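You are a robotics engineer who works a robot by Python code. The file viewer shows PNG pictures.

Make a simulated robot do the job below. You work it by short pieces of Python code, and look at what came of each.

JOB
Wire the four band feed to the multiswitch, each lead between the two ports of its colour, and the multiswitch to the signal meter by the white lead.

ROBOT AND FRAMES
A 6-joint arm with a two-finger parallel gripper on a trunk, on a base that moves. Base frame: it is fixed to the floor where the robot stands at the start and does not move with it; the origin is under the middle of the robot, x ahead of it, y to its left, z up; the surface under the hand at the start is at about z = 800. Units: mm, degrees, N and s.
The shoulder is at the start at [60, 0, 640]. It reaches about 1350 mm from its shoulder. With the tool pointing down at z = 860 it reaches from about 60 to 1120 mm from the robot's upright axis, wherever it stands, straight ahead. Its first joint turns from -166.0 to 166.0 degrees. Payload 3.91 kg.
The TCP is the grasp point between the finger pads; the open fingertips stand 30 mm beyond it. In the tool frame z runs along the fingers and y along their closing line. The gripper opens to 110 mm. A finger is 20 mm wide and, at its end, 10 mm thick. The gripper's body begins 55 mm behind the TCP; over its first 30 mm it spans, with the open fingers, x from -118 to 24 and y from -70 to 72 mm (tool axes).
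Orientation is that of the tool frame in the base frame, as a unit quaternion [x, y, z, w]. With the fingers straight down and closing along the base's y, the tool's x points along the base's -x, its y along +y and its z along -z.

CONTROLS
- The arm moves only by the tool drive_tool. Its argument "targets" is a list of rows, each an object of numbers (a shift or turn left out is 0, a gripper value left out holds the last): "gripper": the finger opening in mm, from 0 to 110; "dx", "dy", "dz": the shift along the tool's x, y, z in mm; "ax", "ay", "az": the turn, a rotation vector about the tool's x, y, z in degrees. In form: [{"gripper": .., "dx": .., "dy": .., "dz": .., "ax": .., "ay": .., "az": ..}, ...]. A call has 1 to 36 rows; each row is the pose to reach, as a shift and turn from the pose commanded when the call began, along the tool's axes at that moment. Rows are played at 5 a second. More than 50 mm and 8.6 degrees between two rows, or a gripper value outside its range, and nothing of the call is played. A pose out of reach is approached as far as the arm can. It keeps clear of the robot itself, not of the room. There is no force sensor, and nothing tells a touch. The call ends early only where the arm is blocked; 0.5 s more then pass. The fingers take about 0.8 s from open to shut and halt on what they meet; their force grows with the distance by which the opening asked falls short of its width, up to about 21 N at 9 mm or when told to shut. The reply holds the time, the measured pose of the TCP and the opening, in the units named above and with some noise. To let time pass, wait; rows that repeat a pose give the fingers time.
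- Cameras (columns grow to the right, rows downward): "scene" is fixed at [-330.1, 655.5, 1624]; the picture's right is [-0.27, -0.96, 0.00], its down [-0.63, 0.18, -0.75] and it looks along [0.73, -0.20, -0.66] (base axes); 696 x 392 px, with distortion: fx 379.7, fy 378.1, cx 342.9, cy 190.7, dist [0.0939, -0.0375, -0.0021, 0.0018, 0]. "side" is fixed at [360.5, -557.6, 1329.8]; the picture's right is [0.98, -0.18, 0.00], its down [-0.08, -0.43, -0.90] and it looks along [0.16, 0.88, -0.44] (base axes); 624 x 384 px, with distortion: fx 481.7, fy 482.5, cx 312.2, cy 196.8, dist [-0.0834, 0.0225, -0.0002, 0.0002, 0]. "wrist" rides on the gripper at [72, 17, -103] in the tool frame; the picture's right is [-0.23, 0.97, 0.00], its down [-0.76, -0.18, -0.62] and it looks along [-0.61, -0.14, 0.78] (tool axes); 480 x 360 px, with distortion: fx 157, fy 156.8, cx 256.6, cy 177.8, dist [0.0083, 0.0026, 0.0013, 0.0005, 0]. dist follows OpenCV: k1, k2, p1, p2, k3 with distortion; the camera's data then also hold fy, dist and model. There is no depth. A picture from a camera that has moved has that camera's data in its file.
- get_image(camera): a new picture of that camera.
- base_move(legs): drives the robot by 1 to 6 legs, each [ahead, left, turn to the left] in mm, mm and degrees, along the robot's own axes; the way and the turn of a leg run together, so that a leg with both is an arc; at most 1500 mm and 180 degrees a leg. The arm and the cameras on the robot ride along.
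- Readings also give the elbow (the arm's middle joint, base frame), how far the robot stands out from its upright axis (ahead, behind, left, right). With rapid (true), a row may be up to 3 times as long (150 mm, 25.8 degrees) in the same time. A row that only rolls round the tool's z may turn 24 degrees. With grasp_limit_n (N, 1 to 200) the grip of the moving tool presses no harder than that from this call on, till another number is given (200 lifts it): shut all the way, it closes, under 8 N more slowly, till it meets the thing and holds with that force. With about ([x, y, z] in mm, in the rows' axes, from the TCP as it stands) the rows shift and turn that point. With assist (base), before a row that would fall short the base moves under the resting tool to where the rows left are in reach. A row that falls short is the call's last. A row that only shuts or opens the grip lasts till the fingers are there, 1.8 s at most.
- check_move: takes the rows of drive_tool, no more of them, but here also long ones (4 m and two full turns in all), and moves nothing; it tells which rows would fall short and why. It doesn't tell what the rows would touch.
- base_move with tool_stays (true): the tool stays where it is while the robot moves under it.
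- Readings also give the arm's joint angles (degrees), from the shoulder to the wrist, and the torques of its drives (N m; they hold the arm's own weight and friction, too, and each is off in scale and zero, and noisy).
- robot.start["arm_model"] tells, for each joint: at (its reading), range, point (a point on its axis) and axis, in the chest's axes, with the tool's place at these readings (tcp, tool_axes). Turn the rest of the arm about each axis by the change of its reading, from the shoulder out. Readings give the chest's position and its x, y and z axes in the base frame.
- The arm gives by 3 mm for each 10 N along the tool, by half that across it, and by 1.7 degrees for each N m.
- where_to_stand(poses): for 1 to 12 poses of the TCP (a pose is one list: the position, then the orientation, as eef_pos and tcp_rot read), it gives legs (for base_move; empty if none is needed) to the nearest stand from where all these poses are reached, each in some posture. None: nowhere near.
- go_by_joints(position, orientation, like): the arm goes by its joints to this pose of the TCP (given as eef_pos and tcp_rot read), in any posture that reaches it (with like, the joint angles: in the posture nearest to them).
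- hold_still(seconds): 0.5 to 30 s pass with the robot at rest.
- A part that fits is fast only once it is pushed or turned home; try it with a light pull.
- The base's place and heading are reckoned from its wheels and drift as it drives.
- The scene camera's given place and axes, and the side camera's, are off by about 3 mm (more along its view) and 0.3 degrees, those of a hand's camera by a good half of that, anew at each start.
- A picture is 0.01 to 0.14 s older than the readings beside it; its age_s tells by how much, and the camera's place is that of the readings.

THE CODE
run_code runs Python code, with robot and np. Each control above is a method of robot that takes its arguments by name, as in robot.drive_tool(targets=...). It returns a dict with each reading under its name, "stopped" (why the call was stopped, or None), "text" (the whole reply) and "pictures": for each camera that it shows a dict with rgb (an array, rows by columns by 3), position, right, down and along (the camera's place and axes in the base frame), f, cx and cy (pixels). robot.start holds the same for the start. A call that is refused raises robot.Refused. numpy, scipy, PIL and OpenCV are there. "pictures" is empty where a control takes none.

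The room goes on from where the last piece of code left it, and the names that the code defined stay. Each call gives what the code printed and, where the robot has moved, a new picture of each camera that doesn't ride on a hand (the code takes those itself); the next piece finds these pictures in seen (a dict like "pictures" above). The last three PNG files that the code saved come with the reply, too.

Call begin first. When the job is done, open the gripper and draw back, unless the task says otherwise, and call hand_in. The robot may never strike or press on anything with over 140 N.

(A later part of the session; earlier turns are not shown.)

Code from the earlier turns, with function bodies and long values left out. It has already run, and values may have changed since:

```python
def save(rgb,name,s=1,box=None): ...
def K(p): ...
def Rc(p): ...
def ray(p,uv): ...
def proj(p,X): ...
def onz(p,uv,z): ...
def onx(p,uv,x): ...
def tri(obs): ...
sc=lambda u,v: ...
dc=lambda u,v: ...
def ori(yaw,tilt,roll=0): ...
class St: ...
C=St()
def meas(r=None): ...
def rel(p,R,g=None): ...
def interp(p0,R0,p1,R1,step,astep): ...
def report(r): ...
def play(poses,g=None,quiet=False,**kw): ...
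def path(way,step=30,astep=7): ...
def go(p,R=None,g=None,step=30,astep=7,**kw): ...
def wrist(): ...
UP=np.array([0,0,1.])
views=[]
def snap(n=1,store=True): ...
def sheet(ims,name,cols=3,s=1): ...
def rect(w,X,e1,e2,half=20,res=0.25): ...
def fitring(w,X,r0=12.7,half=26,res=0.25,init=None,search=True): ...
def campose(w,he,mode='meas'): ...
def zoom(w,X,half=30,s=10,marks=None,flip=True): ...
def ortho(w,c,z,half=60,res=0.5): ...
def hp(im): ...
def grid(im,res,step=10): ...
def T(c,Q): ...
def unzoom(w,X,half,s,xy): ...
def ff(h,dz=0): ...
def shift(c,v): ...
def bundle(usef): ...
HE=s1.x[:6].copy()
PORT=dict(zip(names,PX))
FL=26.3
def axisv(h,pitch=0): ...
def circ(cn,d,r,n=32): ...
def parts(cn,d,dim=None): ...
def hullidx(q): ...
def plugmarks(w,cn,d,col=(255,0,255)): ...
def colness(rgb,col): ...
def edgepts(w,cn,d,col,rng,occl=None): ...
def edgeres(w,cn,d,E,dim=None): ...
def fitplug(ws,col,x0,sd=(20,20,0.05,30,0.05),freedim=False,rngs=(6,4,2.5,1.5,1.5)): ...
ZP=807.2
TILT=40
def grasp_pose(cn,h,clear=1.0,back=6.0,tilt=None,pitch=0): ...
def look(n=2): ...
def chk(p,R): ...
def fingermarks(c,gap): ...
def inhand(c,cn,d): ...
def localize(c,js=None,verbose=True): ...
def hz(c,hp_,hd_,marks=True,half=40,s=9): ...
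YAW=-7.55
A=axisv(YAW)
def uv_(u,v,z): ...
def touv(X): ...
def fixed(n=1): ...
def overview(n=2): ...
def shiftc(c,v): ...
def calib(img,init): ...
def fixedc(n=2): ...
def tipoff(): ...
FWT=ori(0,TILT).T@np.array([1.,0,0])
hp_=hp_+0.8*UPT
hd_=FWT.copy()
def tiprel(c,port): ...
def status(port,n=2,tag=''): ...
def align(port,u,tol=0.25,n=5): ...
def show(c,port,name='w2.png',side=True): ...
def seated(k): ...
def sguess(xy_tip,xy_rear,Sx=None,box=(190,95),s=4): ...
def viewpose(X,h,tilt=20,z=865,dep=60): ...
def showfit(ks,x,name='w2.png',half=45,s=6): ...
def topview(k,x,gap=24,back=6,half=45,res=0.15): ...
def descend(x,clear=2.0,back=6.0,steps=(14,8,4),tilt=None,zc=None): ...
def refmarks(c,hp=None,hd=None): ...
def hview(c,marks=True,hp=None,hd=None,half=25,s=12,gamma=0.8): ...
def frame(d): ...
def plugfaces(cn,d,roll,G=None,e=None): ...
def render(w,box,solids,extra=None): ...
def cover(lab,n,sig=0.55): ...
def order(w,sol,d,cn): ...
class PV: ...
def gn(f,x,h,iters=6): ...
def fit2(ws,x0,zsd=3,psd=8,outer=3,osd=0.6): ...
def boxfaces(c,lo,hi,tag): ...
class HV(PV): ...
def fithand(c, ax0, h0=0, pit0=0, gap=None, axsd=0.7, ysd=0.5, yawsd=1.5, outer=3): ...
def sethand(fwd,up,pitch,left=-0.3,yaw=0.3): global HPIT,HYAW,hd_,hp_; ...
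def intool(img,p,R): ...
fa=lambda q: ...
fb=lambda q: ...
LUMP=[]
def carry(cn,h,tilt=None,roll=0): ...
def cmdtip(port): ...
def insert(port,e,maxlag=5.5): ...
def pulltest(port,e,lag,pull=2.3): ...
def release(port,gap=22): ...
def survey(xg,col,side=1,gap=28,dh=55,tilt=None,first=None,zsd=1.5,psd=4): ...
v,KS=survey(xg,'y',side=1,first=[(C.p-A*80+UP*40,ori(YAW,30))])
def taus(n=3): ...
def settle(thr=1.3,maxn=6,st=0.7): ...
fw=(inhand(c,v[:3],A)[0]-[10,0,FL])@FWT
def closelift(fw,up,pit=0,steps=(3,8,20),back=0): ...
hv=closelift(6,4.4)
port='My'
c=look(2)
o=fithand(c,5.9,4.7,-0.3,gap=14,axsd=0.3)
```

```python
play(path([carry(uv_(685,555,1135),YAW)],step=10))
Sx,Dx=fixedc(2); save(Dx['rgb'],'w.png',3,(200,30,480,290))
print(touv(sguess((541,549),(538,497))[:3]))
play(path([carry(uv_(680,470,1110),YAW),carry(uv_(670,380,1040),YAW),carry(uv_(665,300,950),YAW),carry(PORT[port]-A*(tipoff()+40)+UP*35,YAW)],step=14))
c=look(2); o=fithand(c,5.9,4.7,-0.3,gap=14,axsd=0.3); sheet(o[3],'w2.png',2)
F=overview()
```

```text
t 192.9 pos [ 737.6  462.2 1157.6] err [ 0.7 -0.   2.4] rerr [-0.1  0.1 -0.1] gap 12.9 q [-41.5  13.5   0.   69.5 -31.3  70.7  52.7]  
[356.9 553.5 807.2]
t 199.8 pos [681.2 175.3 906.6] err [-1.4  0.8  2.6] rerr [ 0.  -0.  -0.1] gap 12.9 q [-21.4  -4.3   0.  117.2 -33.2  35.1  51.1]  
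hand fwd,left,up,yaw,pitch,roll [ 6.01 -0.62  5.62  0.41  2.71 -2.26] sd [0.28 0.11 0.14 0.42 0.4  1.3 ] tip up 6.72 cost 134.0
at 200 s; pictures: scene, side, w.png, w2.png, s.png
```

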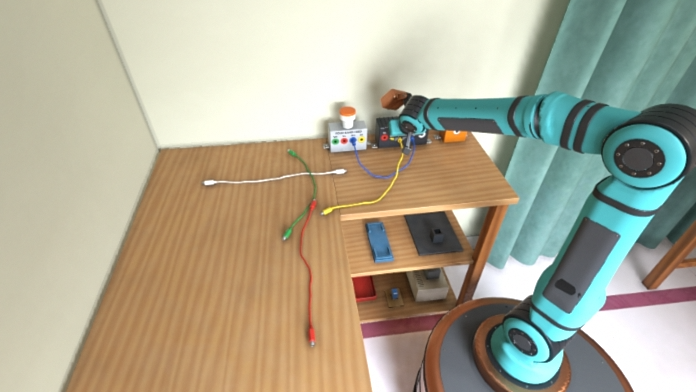

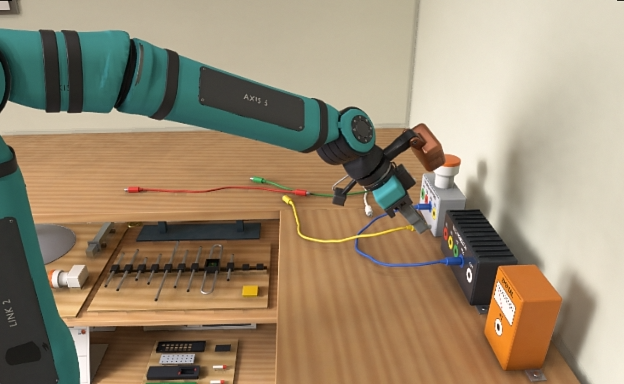

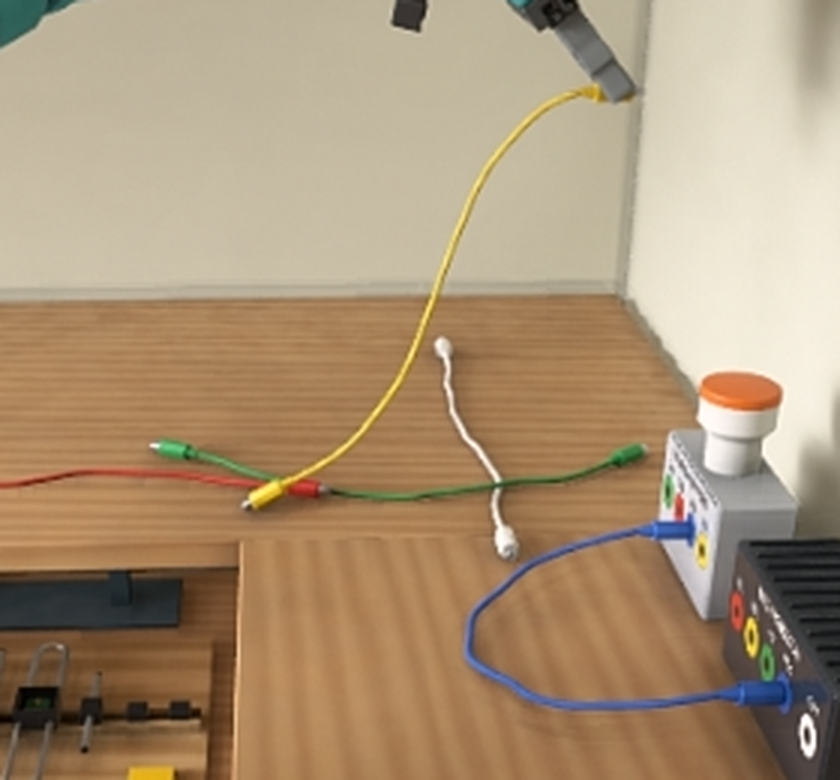

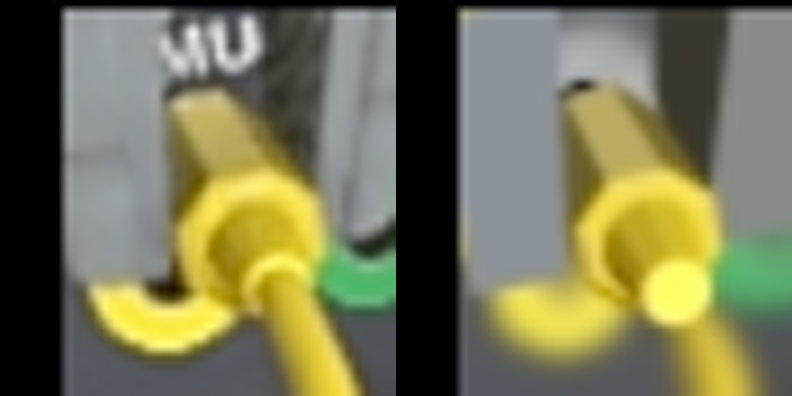

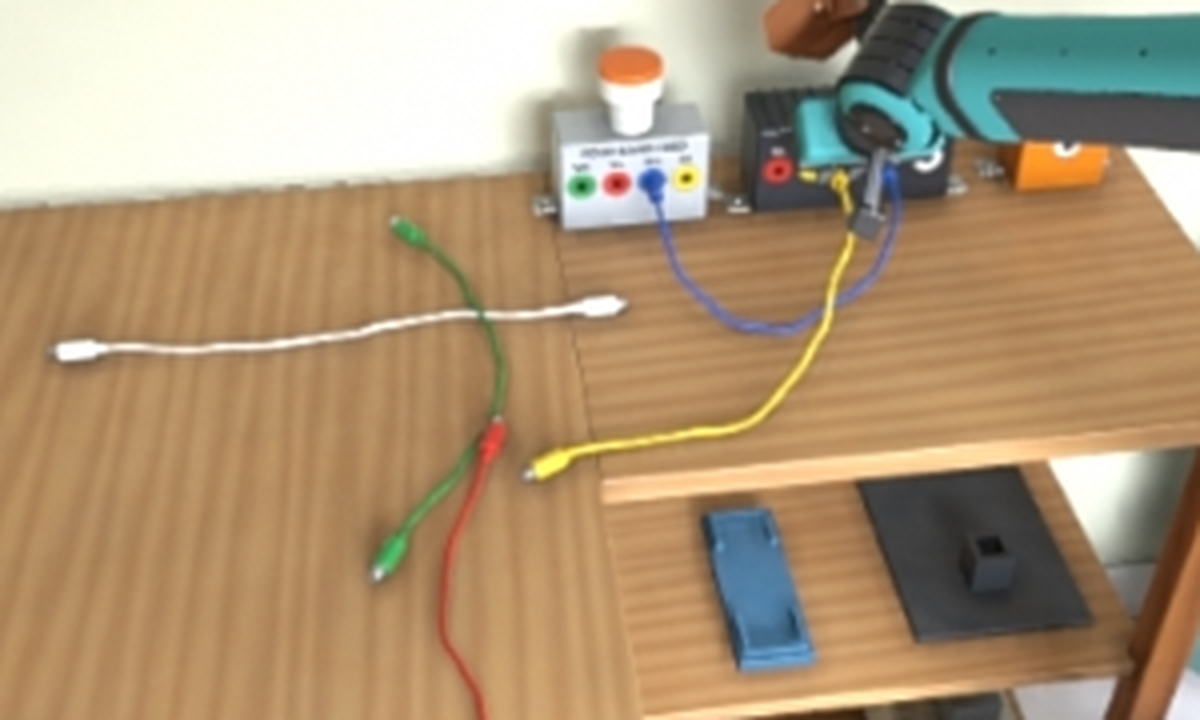

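```python
prev=campose(views[-2],HE)
go(*carry(PORT[port]-A*(tipoff()+12),YAW),step=8)
c,e=align(port,-3,tol=0.4)
sheet([hview(prev,True,hp_,hd_),hview(c,True,hp_,hd_),hview(prev,False),hview(c,False)],'w2.png',2)
```

```text
t 202.0 pos [708.8 171.2 872.3] err [-1.6  0.4  3.3] rerr [-0. -0. -0.] gap 12.9 q [-20.1  -0.8   0.  117.3 -35.3  31.5  52.9]  
 tip [-12.28  -1.29   1.67] cmd [-11.93  -0.5   -1.3 ] yaw/pitch [-0.12  0.02] gap 12.9 tau [  2.53 -31.21 -11.77  -0.73]
 tip [-2.8   0.26 -1.27] cmd [-2.66  0.8  -2.97] yaw/pitch [-0.16  0.01] gap 12.9 tau [  3.02 -33.62 -11.98  -0.67]
 tip [-3.43  0.19  0.53] cmd [-2.85  0.54 -1.7 ] yaw/pitch [-0.12  0.01] gap 12.9 tau [  2.9  -33.23 -11.77  -0.68]
 tip [-2.62 -0.17  0.14] cmd [-2.42  0.35 -2.24] yaw/pitch [-0.14  0.04] gap 12.9 tau [  2.85 -33.1  -11.61  -0.71]
at 206 s; pictures: scene, side, w2.png
```

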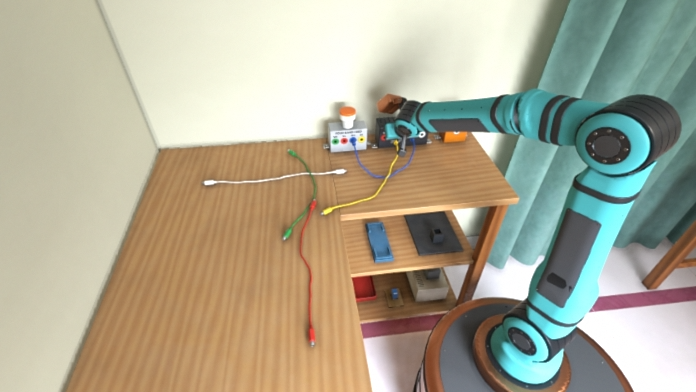

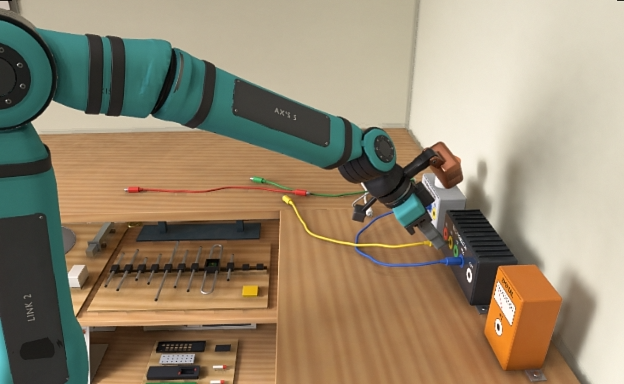

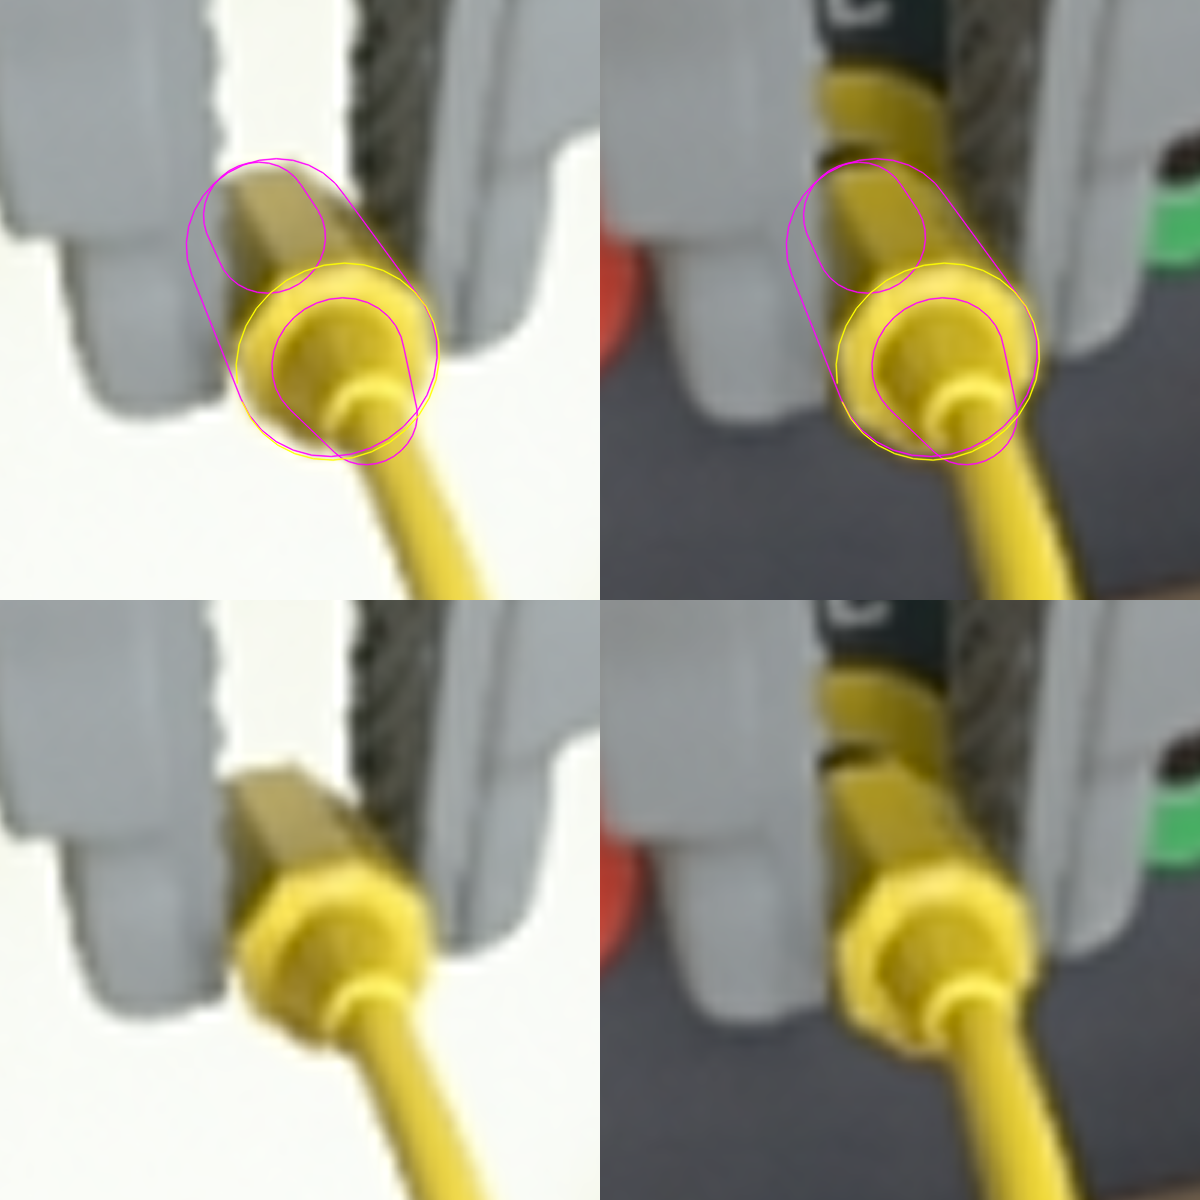

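```python
def finish(port,e,gap=22,maxlag=4.6):
    c,e,lag=insert(port,e,maxlag)
    if e[0]<8: show(c,port); print('NOT IN'); return False
    mv=pulltest(port,e,lag)
    if mv<0.5: release(port,gap); return True
    show(c,port); print('LOOSE'); return False
ok=finish(port,e)
```

```text
tip [ 0.38 -0.91  0.79] cmd [ 0.58  0.35 -2.24] yaw/pitch [-0.14 -0.07] gap 12.9 tau [  3.   -33.45 -11.74  -0.71]
 tip [ 2.54 -0.09  0.04] cmd [ 3.58  0.35 -2.24] yaw/pitch [-0.09 -0.08] gap 12.9 tau [  3.98 -33.1  -11.42  -0.69]
 tip [ 4.5  -0.16  0.02] cmd [ 6.58  0.35 -2.24] yaw/pitch [-0.03 -0.22] gap 12.9 tau [  5.6  -32.59 -13.31  -0.98]
 tip [ 6.11 -0.14  0.02] cmd [ 9.58  0.35 -2.24] yaw/pitch [-0.19 -0.54] gap 12.9 tau [  5.21 -31.55 -14.82  -1.79]
 tip [ 9.38 -0.35 -0.22] cmd [11.58  0.35 -2.24] yaw/pitch [-0.21 -0.38] gap 12.9 tau [  4.18 -32.1  -14.13  -1.71]
 tip [10.48 -0.21 -0.11] cmd [13.58  0.35 -2.24] yaw/pitch [-0.32 -0.26] gap 12.9 tau [  4.23 -31.46 -13.94  -1.68]
 tip [10.45 -0.18 -0.1 ] cmd [15.58  0.35 -2.24] yaw/pitch [-0.3  -0.61] gap 12.9 tau [  5.67 -29.79 -16.    -2.3 ]
depth 10.45 lag 4.93
neutral tip [10.41 -0.14 -0.03] cmd [10.65  0.35 -2.24] yaw/pitch [-0.12 -0.01] gap 12.9 tau [  3.26 -34.41 -10.97  -0.49]
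pull    tip [10.39 -0.22  0.06] cmd [ 8.35  0.35 -2.24] yaw/pitch [-0.12  0.34] gap 12.9 tau [  1.43 -37.86  -9.93   0.02]
press   tip [10.24 -0.17  0.01] cmd [13.65  0.35 -2.24] yaw/pitch [-0.13 -0.45] gap 12.9 tau [  4.52 -32.97 -14.71  -1.66]
rest    tip [10.4  -0.08 -0.  ] cmd [11.15  0.35 -2.24] yaw/pitch [-0.18 -0.04] gap 12.9 tau [  4.2  -33.76 -11.74  -0.78]
moved under pull 0.02
loc ['Fg', 'Fr', 'Fb', 'Mr', 'Mg', 'Mb', 'Mw'] [-1.19 -0.03 -0.61 -0.01  0.05  0.05] rms 0.22 tcp-cmd [-0.3  -0.87  1.77]
at 222 s; pictures: scene, side, w2.png, s.png
```

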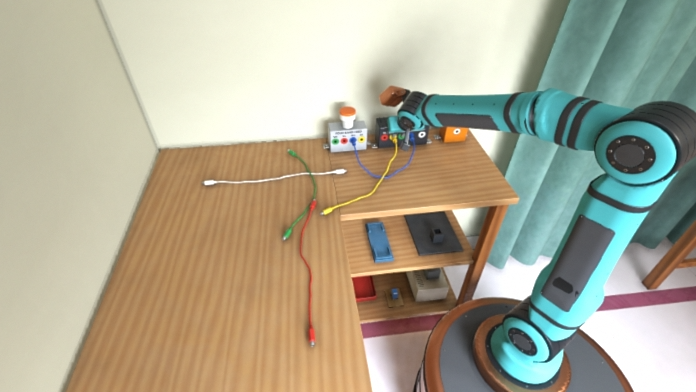

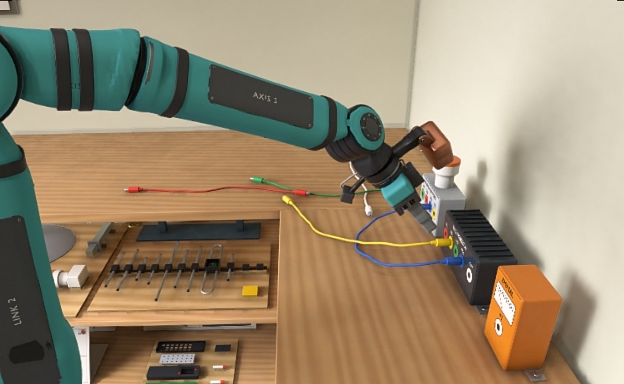

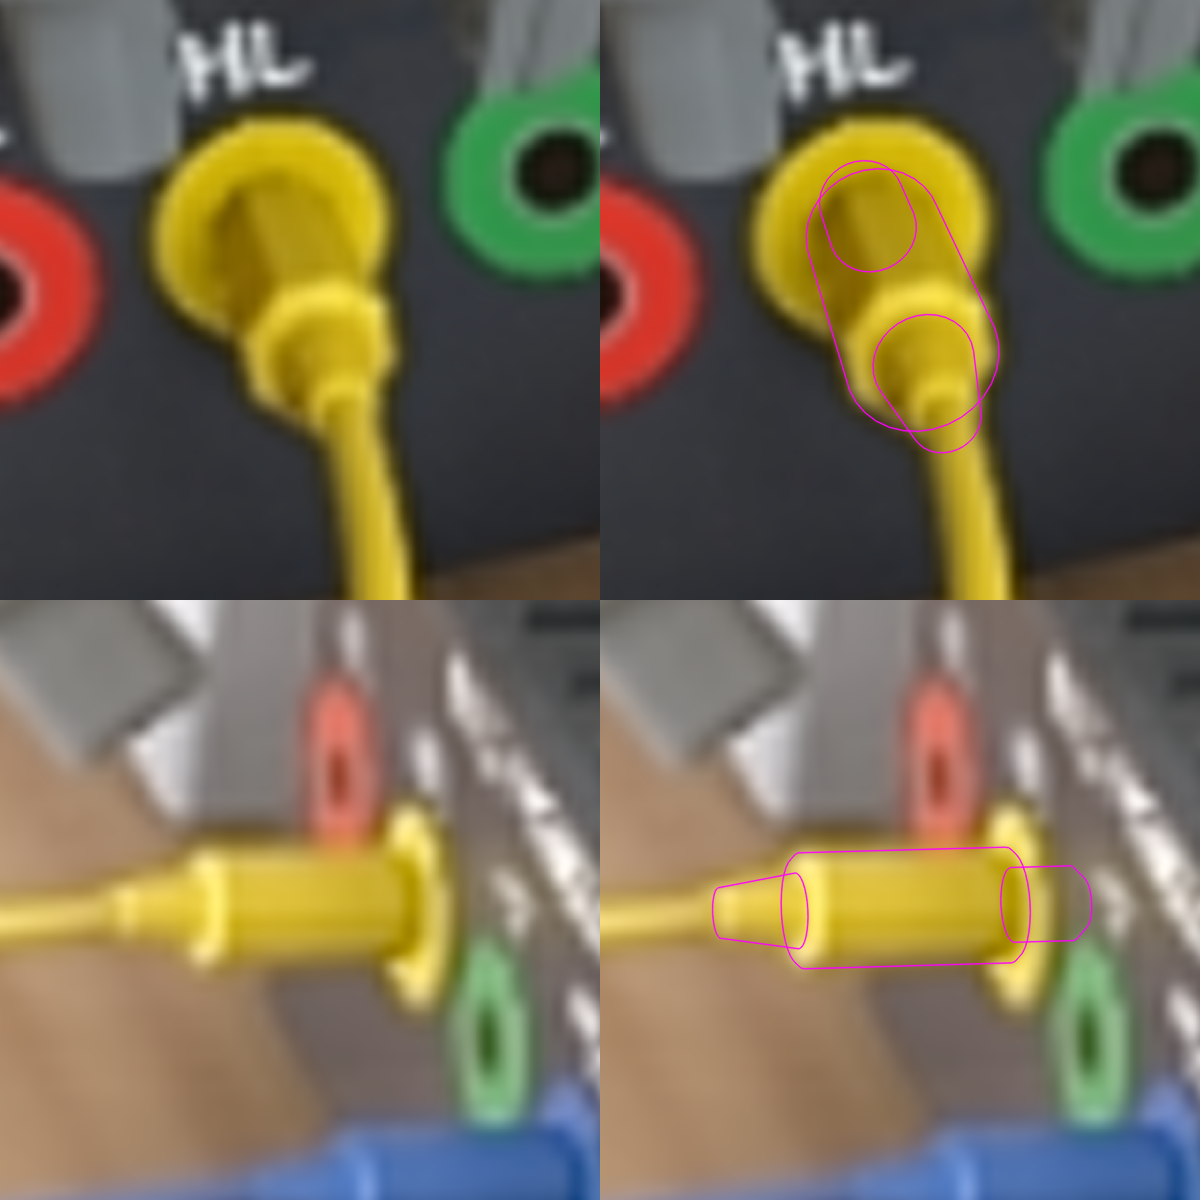

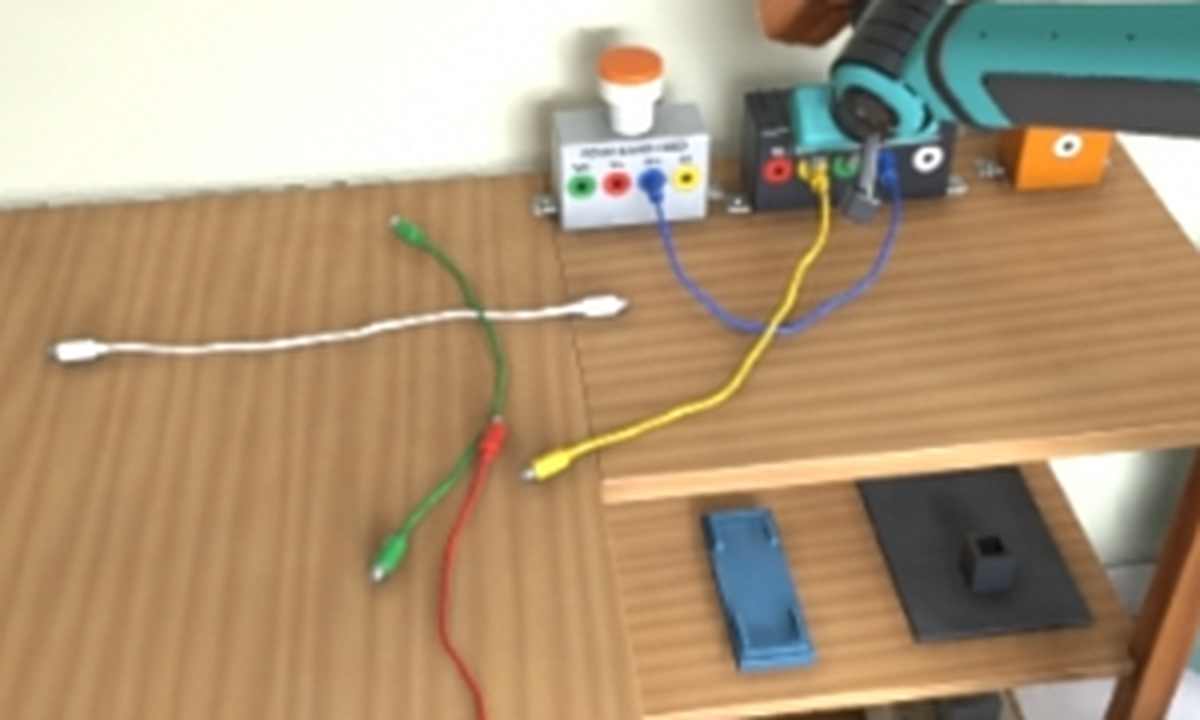

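```python
xg=sguess((524,477),(569,457)); print(xg,touv(xg[:3]))
v,KS=survey(xg,'y',side=-1,first=[(C.p-A*80+UP*40,ori(YAW,30))],tilt=42)
```

```text
[486.1 479.3 807.2 107.5   0. ] [418.9 539.  807.2]
t 225.8 pos [511.6 483.  874.1] err [0.2 0.3 2.1] rerr [-0.  -0.  -0.4] gap 27.7 q [-46.3   1.7   0.  110.3   2.7  48.   -7.3]  
plug [489.28 483.84 803.58 110.84  -0.8   28.2    7.35] n [81, 55] rms 0.455
t 230.2 pos [493.3 467.7 859.2] err [-1.7 -1.   1.8] rerr [-0.1  0.2  0.1] gap 27.7 q [ -35.2    3.5    0.   114.4   48.2   60.4 -100. ]  
fit2 [488.39 482.5  806.4  111.43   0.6    0.62] sd [0.35 0.39 0.39 0.17 0.33 0.5 ] offs [ 0.59 -0.44 -0.11 -0.06 -0.1  -0.3  -0.52  0.54  0.86] cost 260.0
at 231 s; pictures: scene, side, w2.png, w.png
```

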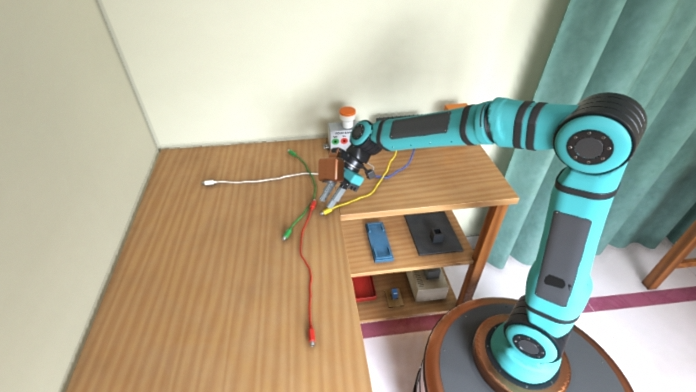

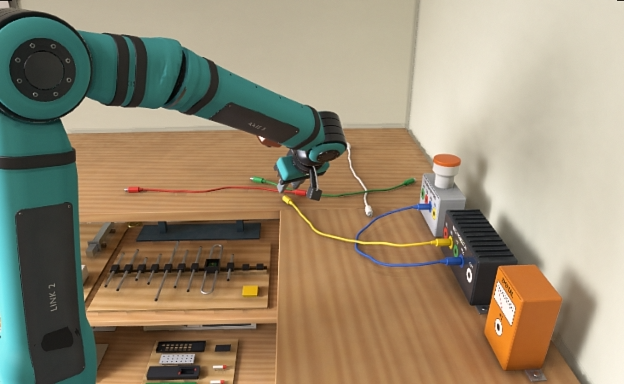

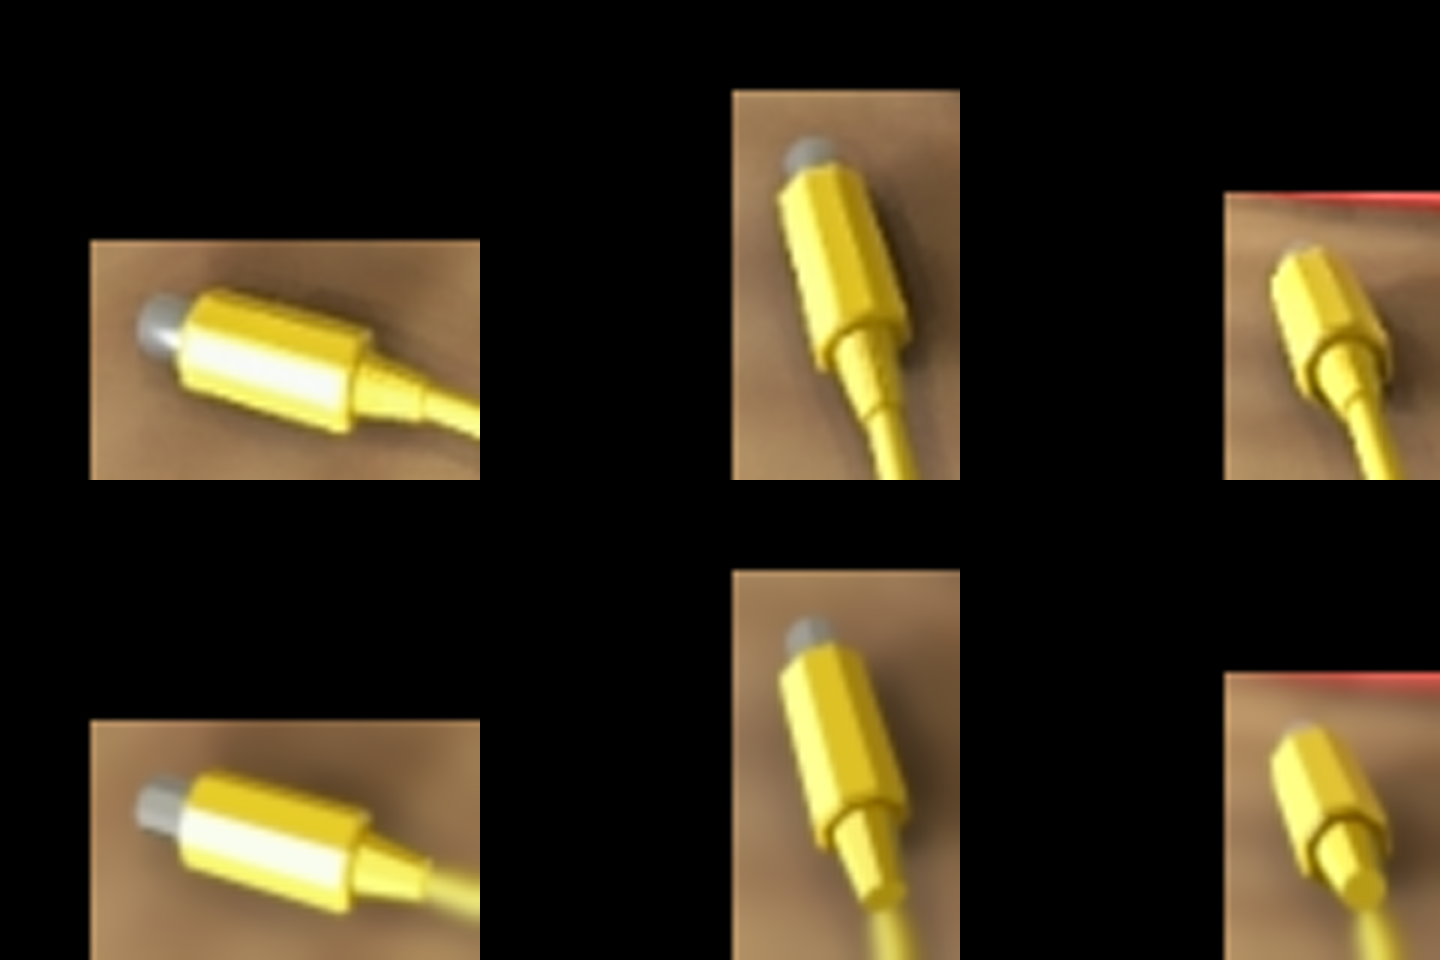

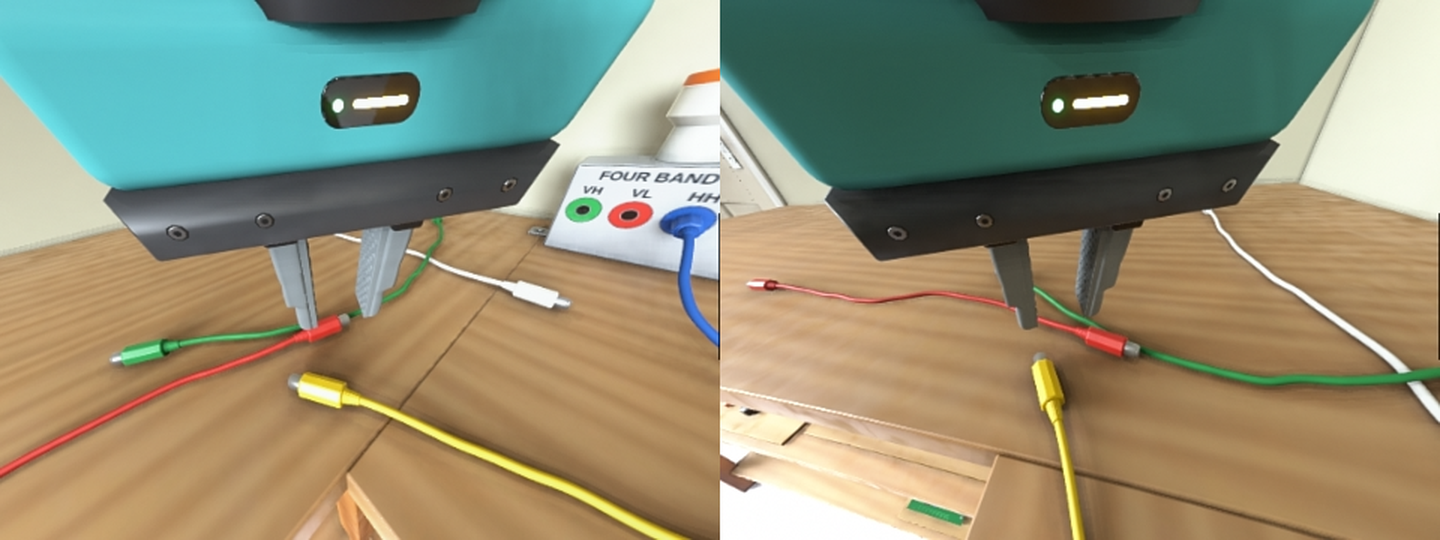

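```python
def pick(v,tilt=40,back=6.3,pullback=0.0,zc=None):
    c=descend(v,clear=4.2,back=back,steps=(12,5),tilt=tilt,zc=zc)
    hit=settle()
    c=look(3); fw=(inhand(c,np.r_[v[:2],ZP],A)[0]-[10,0,FL])@FWT; fw=0.5*(fw+back)
    o=fithand(c,fw,4.7,TILT-tilt,axsd=0.3,ysd=2,yawsd=4); print('touch',hit,'fwd',round(fw,2))
    if abs(o[2][1]+0.55)>2.5 or o[2][2]<3.5: sheet(o[3],'w2.png',2); print('CHECK'); return None
    return closelift(fw,o[2][2],o[2][4],back=pullback)
hv=pick(v,tilt=42,pullback=0.3); print(hv)
```

```text
12 cam [ 1.5 -0.7  2.5] tcp [ 0.3 -0.7  2. ] tau [  3.  -37.  -10.7   0.1]
5 cam [-0.4 -1.5  2.7] tcp [-0.5  0.2  2.7] tau [  3.  -37.3 -10.5   0.1]
0 cam [-2.  -1.8  2.3] tcp [ 0.6 -0.   2.1] tau [  3.  -38.1 -11.1   0.1]
corner [490.1 476.6 804.2] inhand [ 3.4 -0.5 28.1]
  down 0 [-0.2 -0.1]
  down 1 [-0.2 -0. ]
  down 2 [2.7 1.2]
hand fwd,left,up,yaw,pitch,roll [ 6.82  0.37  5.73  1.13  1.54 -3.56] sd [0.29 0.17 0.17 0.64 0.52 2.83] tip up 6.36 cost 122.0
touch True fwd 6.7
t 241.3 pos [493.4 468.1 829.5] err [-0.7  0.2  3.6] rerr [-0.1 -0.1  0.1] gap 12.8 q [ -35.2    4.8    0.   116.2   49.4   58.5 -103.2]  
hand fwd,left,up,yaw,pitch,roll [ 6.7  -0.2   6.05  0.28  2.81 -2.6 ] sd [0.28 0.15 0.18 0.57 0.53 2.02] tip up 7.19 cost 101.0
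gap 12.8
hand fwd,left,up,yaw,pitch,roll [ 6.77 -0.03  5.85  0.89  2.39 -0.91] sd [0.29 0.16 0.24 0.59 0.77 1.98] tip up 6.83 cost 115.0
gap 12.8
hand fwd,left,up,yaw,pitch,roll [ 6.72  0.08  6.52  1.38  5.01 -4.11] sd [0.29 0.18 0.24 0.68 0.81 1.94] tip up 8.56 cost 144.0
gap 12.8
hand fwd,left,up,yaw,pitch,roll [ 6.65 -0.58  3.95 -0.64 -3.95 -1.94] sd [0.28 0.15 0.21 0.59 0.61 1.87] tip up 2.34 cost 71.0
[ 6.7 -0.2  5.4  0.5  1.2 -2.3]
at 247 s; pictures: scene, side, w2.png
```

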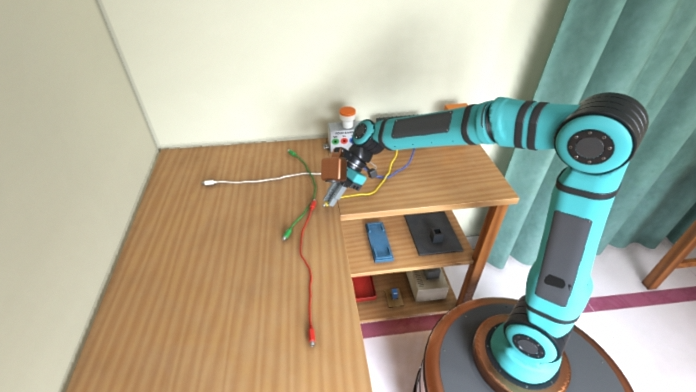

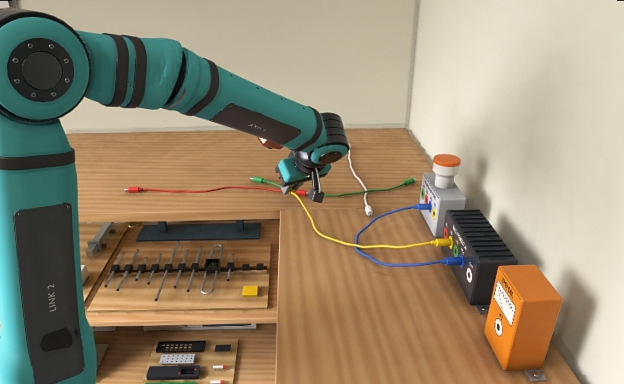

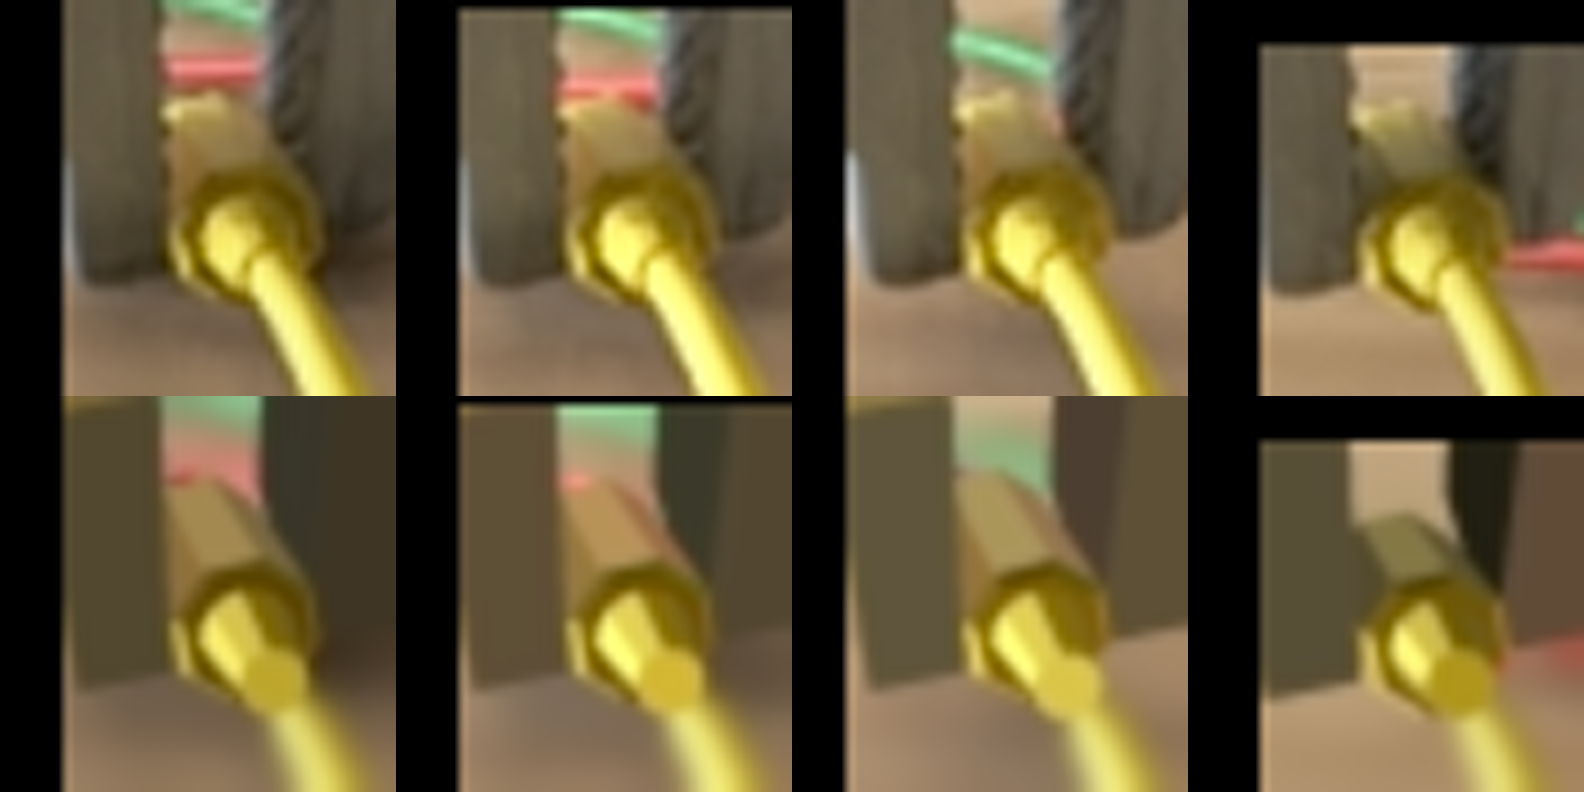

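```python
sethand(6.6,4.9,-2,left=-0.55,yaw=0)
port='Fy'
play(path([carry(uv_(460,520,885),YAW+105),carry(uv_(540,480,910),YAW+65),carry(uv_(610,420,905),YAW+25),carry(uv_(650,385,900),YAW)],step=12,astep=4))
c=look(3); o1=fithand(c,6.6,4.7,-2,gap=14,axsd=0.3); prev=c
go(*carry(uv_(660,379,850),YAW),step=10); c=look(3); o2=fithand(c,6.6,4.7,-2,gap=14,axsd=0.3)
sheet(o1[3]+o2[3],'w2.png',4); save(c['rgb'][::-1,::-1],'w.png',2); F=overview()
```

```text
t 254.3 pos [676.3 298.6 920.7] err [-2.3  0.1  0.9] rerr [ 0.  -0.4  0.1] gap 12.8 q [-33.4  -0.1   0.  111.5 -41.5  41.9  66.1]  
hand fwd,left,up,yaw,pitch,roll [ 6.54 -0.64  4.21 -0.09 -3.12 -0.7 ] sd [0.28 0.14 0.17 0.56 0.54 1.34] tip up 2.94 cost 89.0
t 256.4 pos [685.4 292.1 872.6] err [-2.3  0.9  2.8] rerr [ 0.1 -0.3  0.2] gap 12.8 q [-32.4   2.    0.  114.7 -45.3  37.4  70.5]  
hand fwd,left,up,yaw,pitch,roll [ 6.66 -0.63  4.46  0.14 -2.71 -0.75] sd [0.28 0.12 0.16 0.47 0.49 1.42] tip up 3.36 cost 75.0
at 257 s; pictures: scene, side, w2.png, w.png, s.png
```

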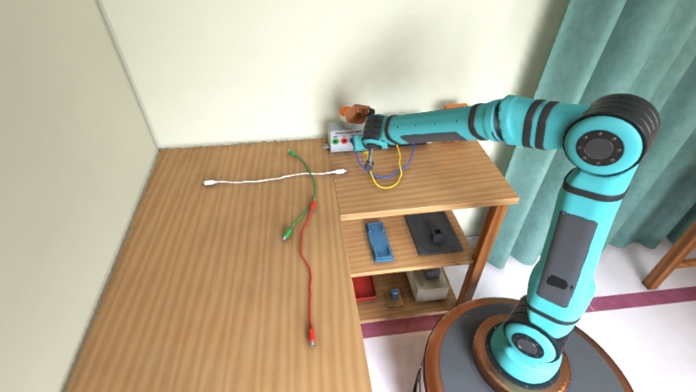

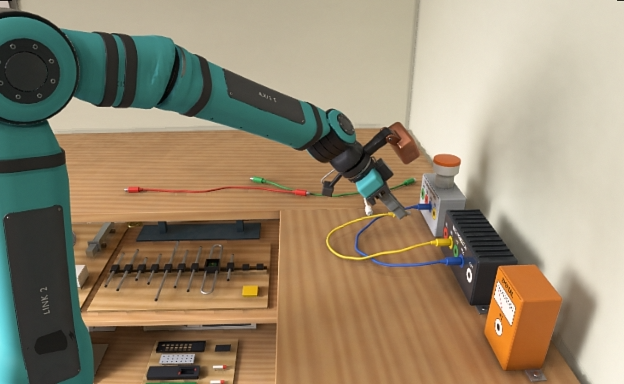

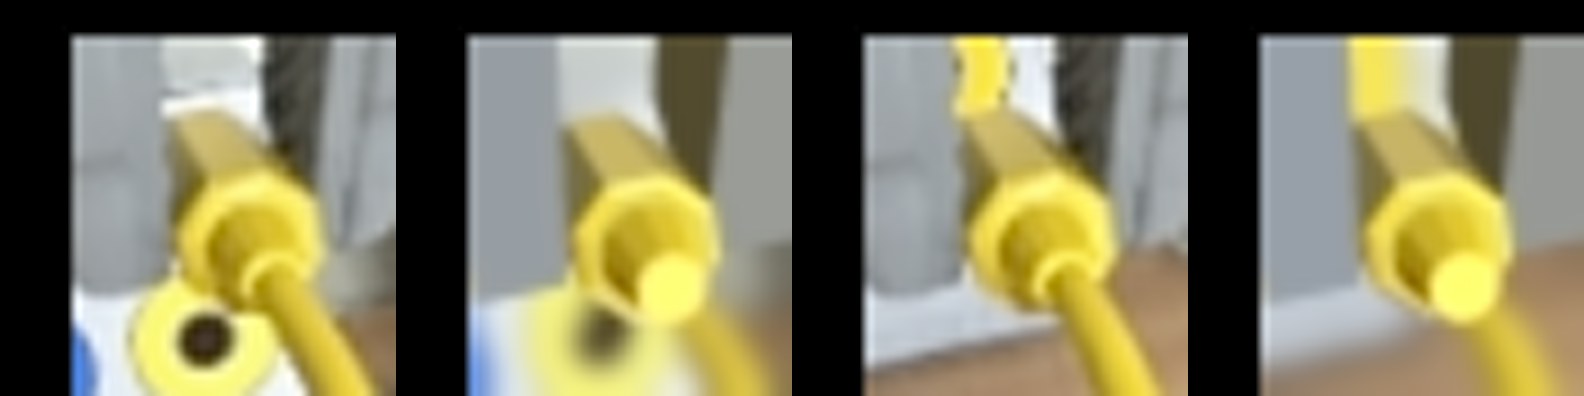

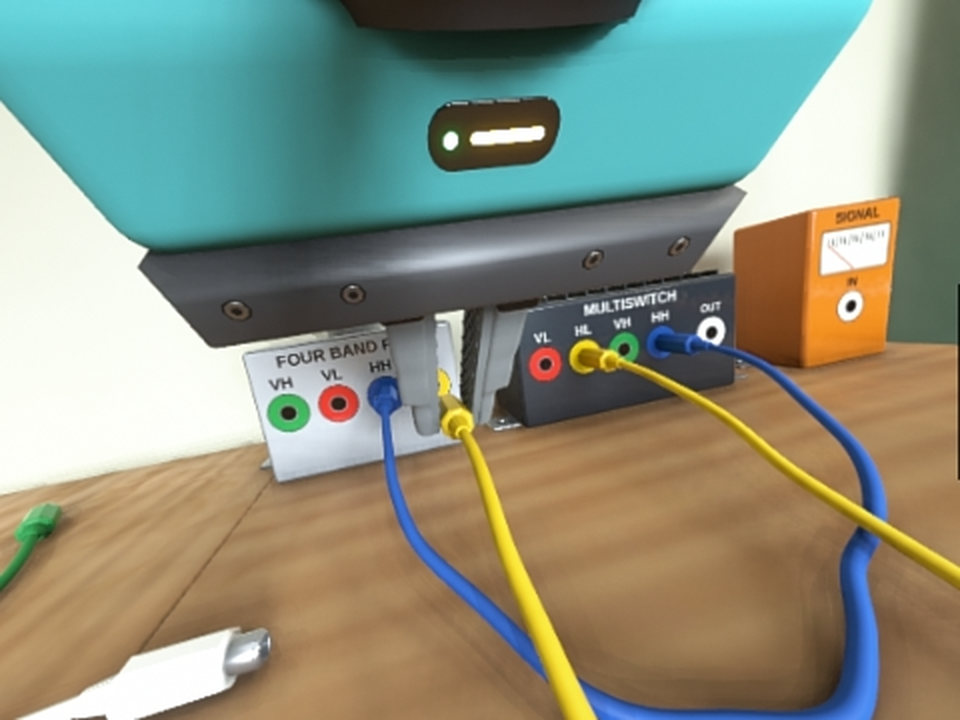

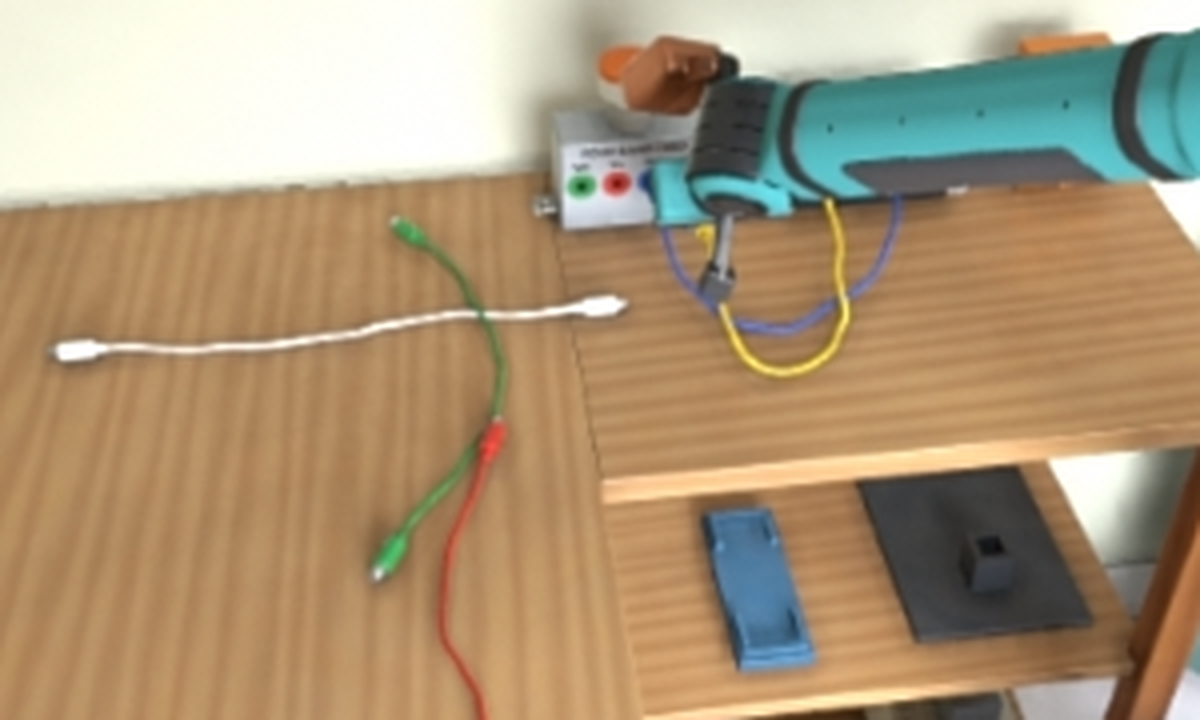

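```python
sethand(6.3,4.7,-2.6,left=-0.6,yaw=0)
go(*carry(PORT[port]-A*(tipoff()+12),YAW,roll=8),step=8,astep=3)
c,e=align(port,-3,tol=0.45)
print([touv(T(c,X_)[0]+A*12) for X_ in LUMP])
show(c,port)
```

```text
t 258.4 pos [722.7 282.8 872. ] err [-1.3 -1.3  3.6] rerr [-0.1 -0.1  0.2] gap 12.8 q [-28.3   3.4   0.  113.5 -40.4  29.1  68.8]  
 tip [-12.17  -1.6    1.41] cmd [-11.93  -0.5   -1.3 ] yaw/pitch [0.02 0.09] gap 12.8 tau [  2.67 -38.06 -11.87  -0.6 ]
 tip [-2.79  0.44 -1.22] cmd [-2.77  1.1  -2.71] yaw/pitch [-0.01  0.1 ] gap 12.8 tau [  3.09 -38.4  -11.84  -0.62]
 tip [-2.62  0.54  0.65] cmd [-2.98  0.66 -1.5 ] yaw/pitch [0.   0.08] gap 12.8 tau [  3.01 -38.96 -11.71  -0.68]
 tip [-3.13 -0.51  0.02] cmd [-3.36  0.12 -2.14] yaw/pitch [0.04 0.09] gap 12.8 tau [  3.06 -38.92 -11.94  -0.61]
 tip [-3.24  0.59  0.25] cmd [-3.23  0.63 -2.16] yaw/pitch [0.01 0.19] gap 12.8 tau [  2.9  -39.28 -11.56  -0.65]
[array([723.8, 380. , 956.7]), array([751.9, 384.6, 973.8]), array([ 728.2,  348. , 1012.4]), array([707.6, 360.8, 996.1])]
at 264 s; pictures: scene, side, w2.png
```

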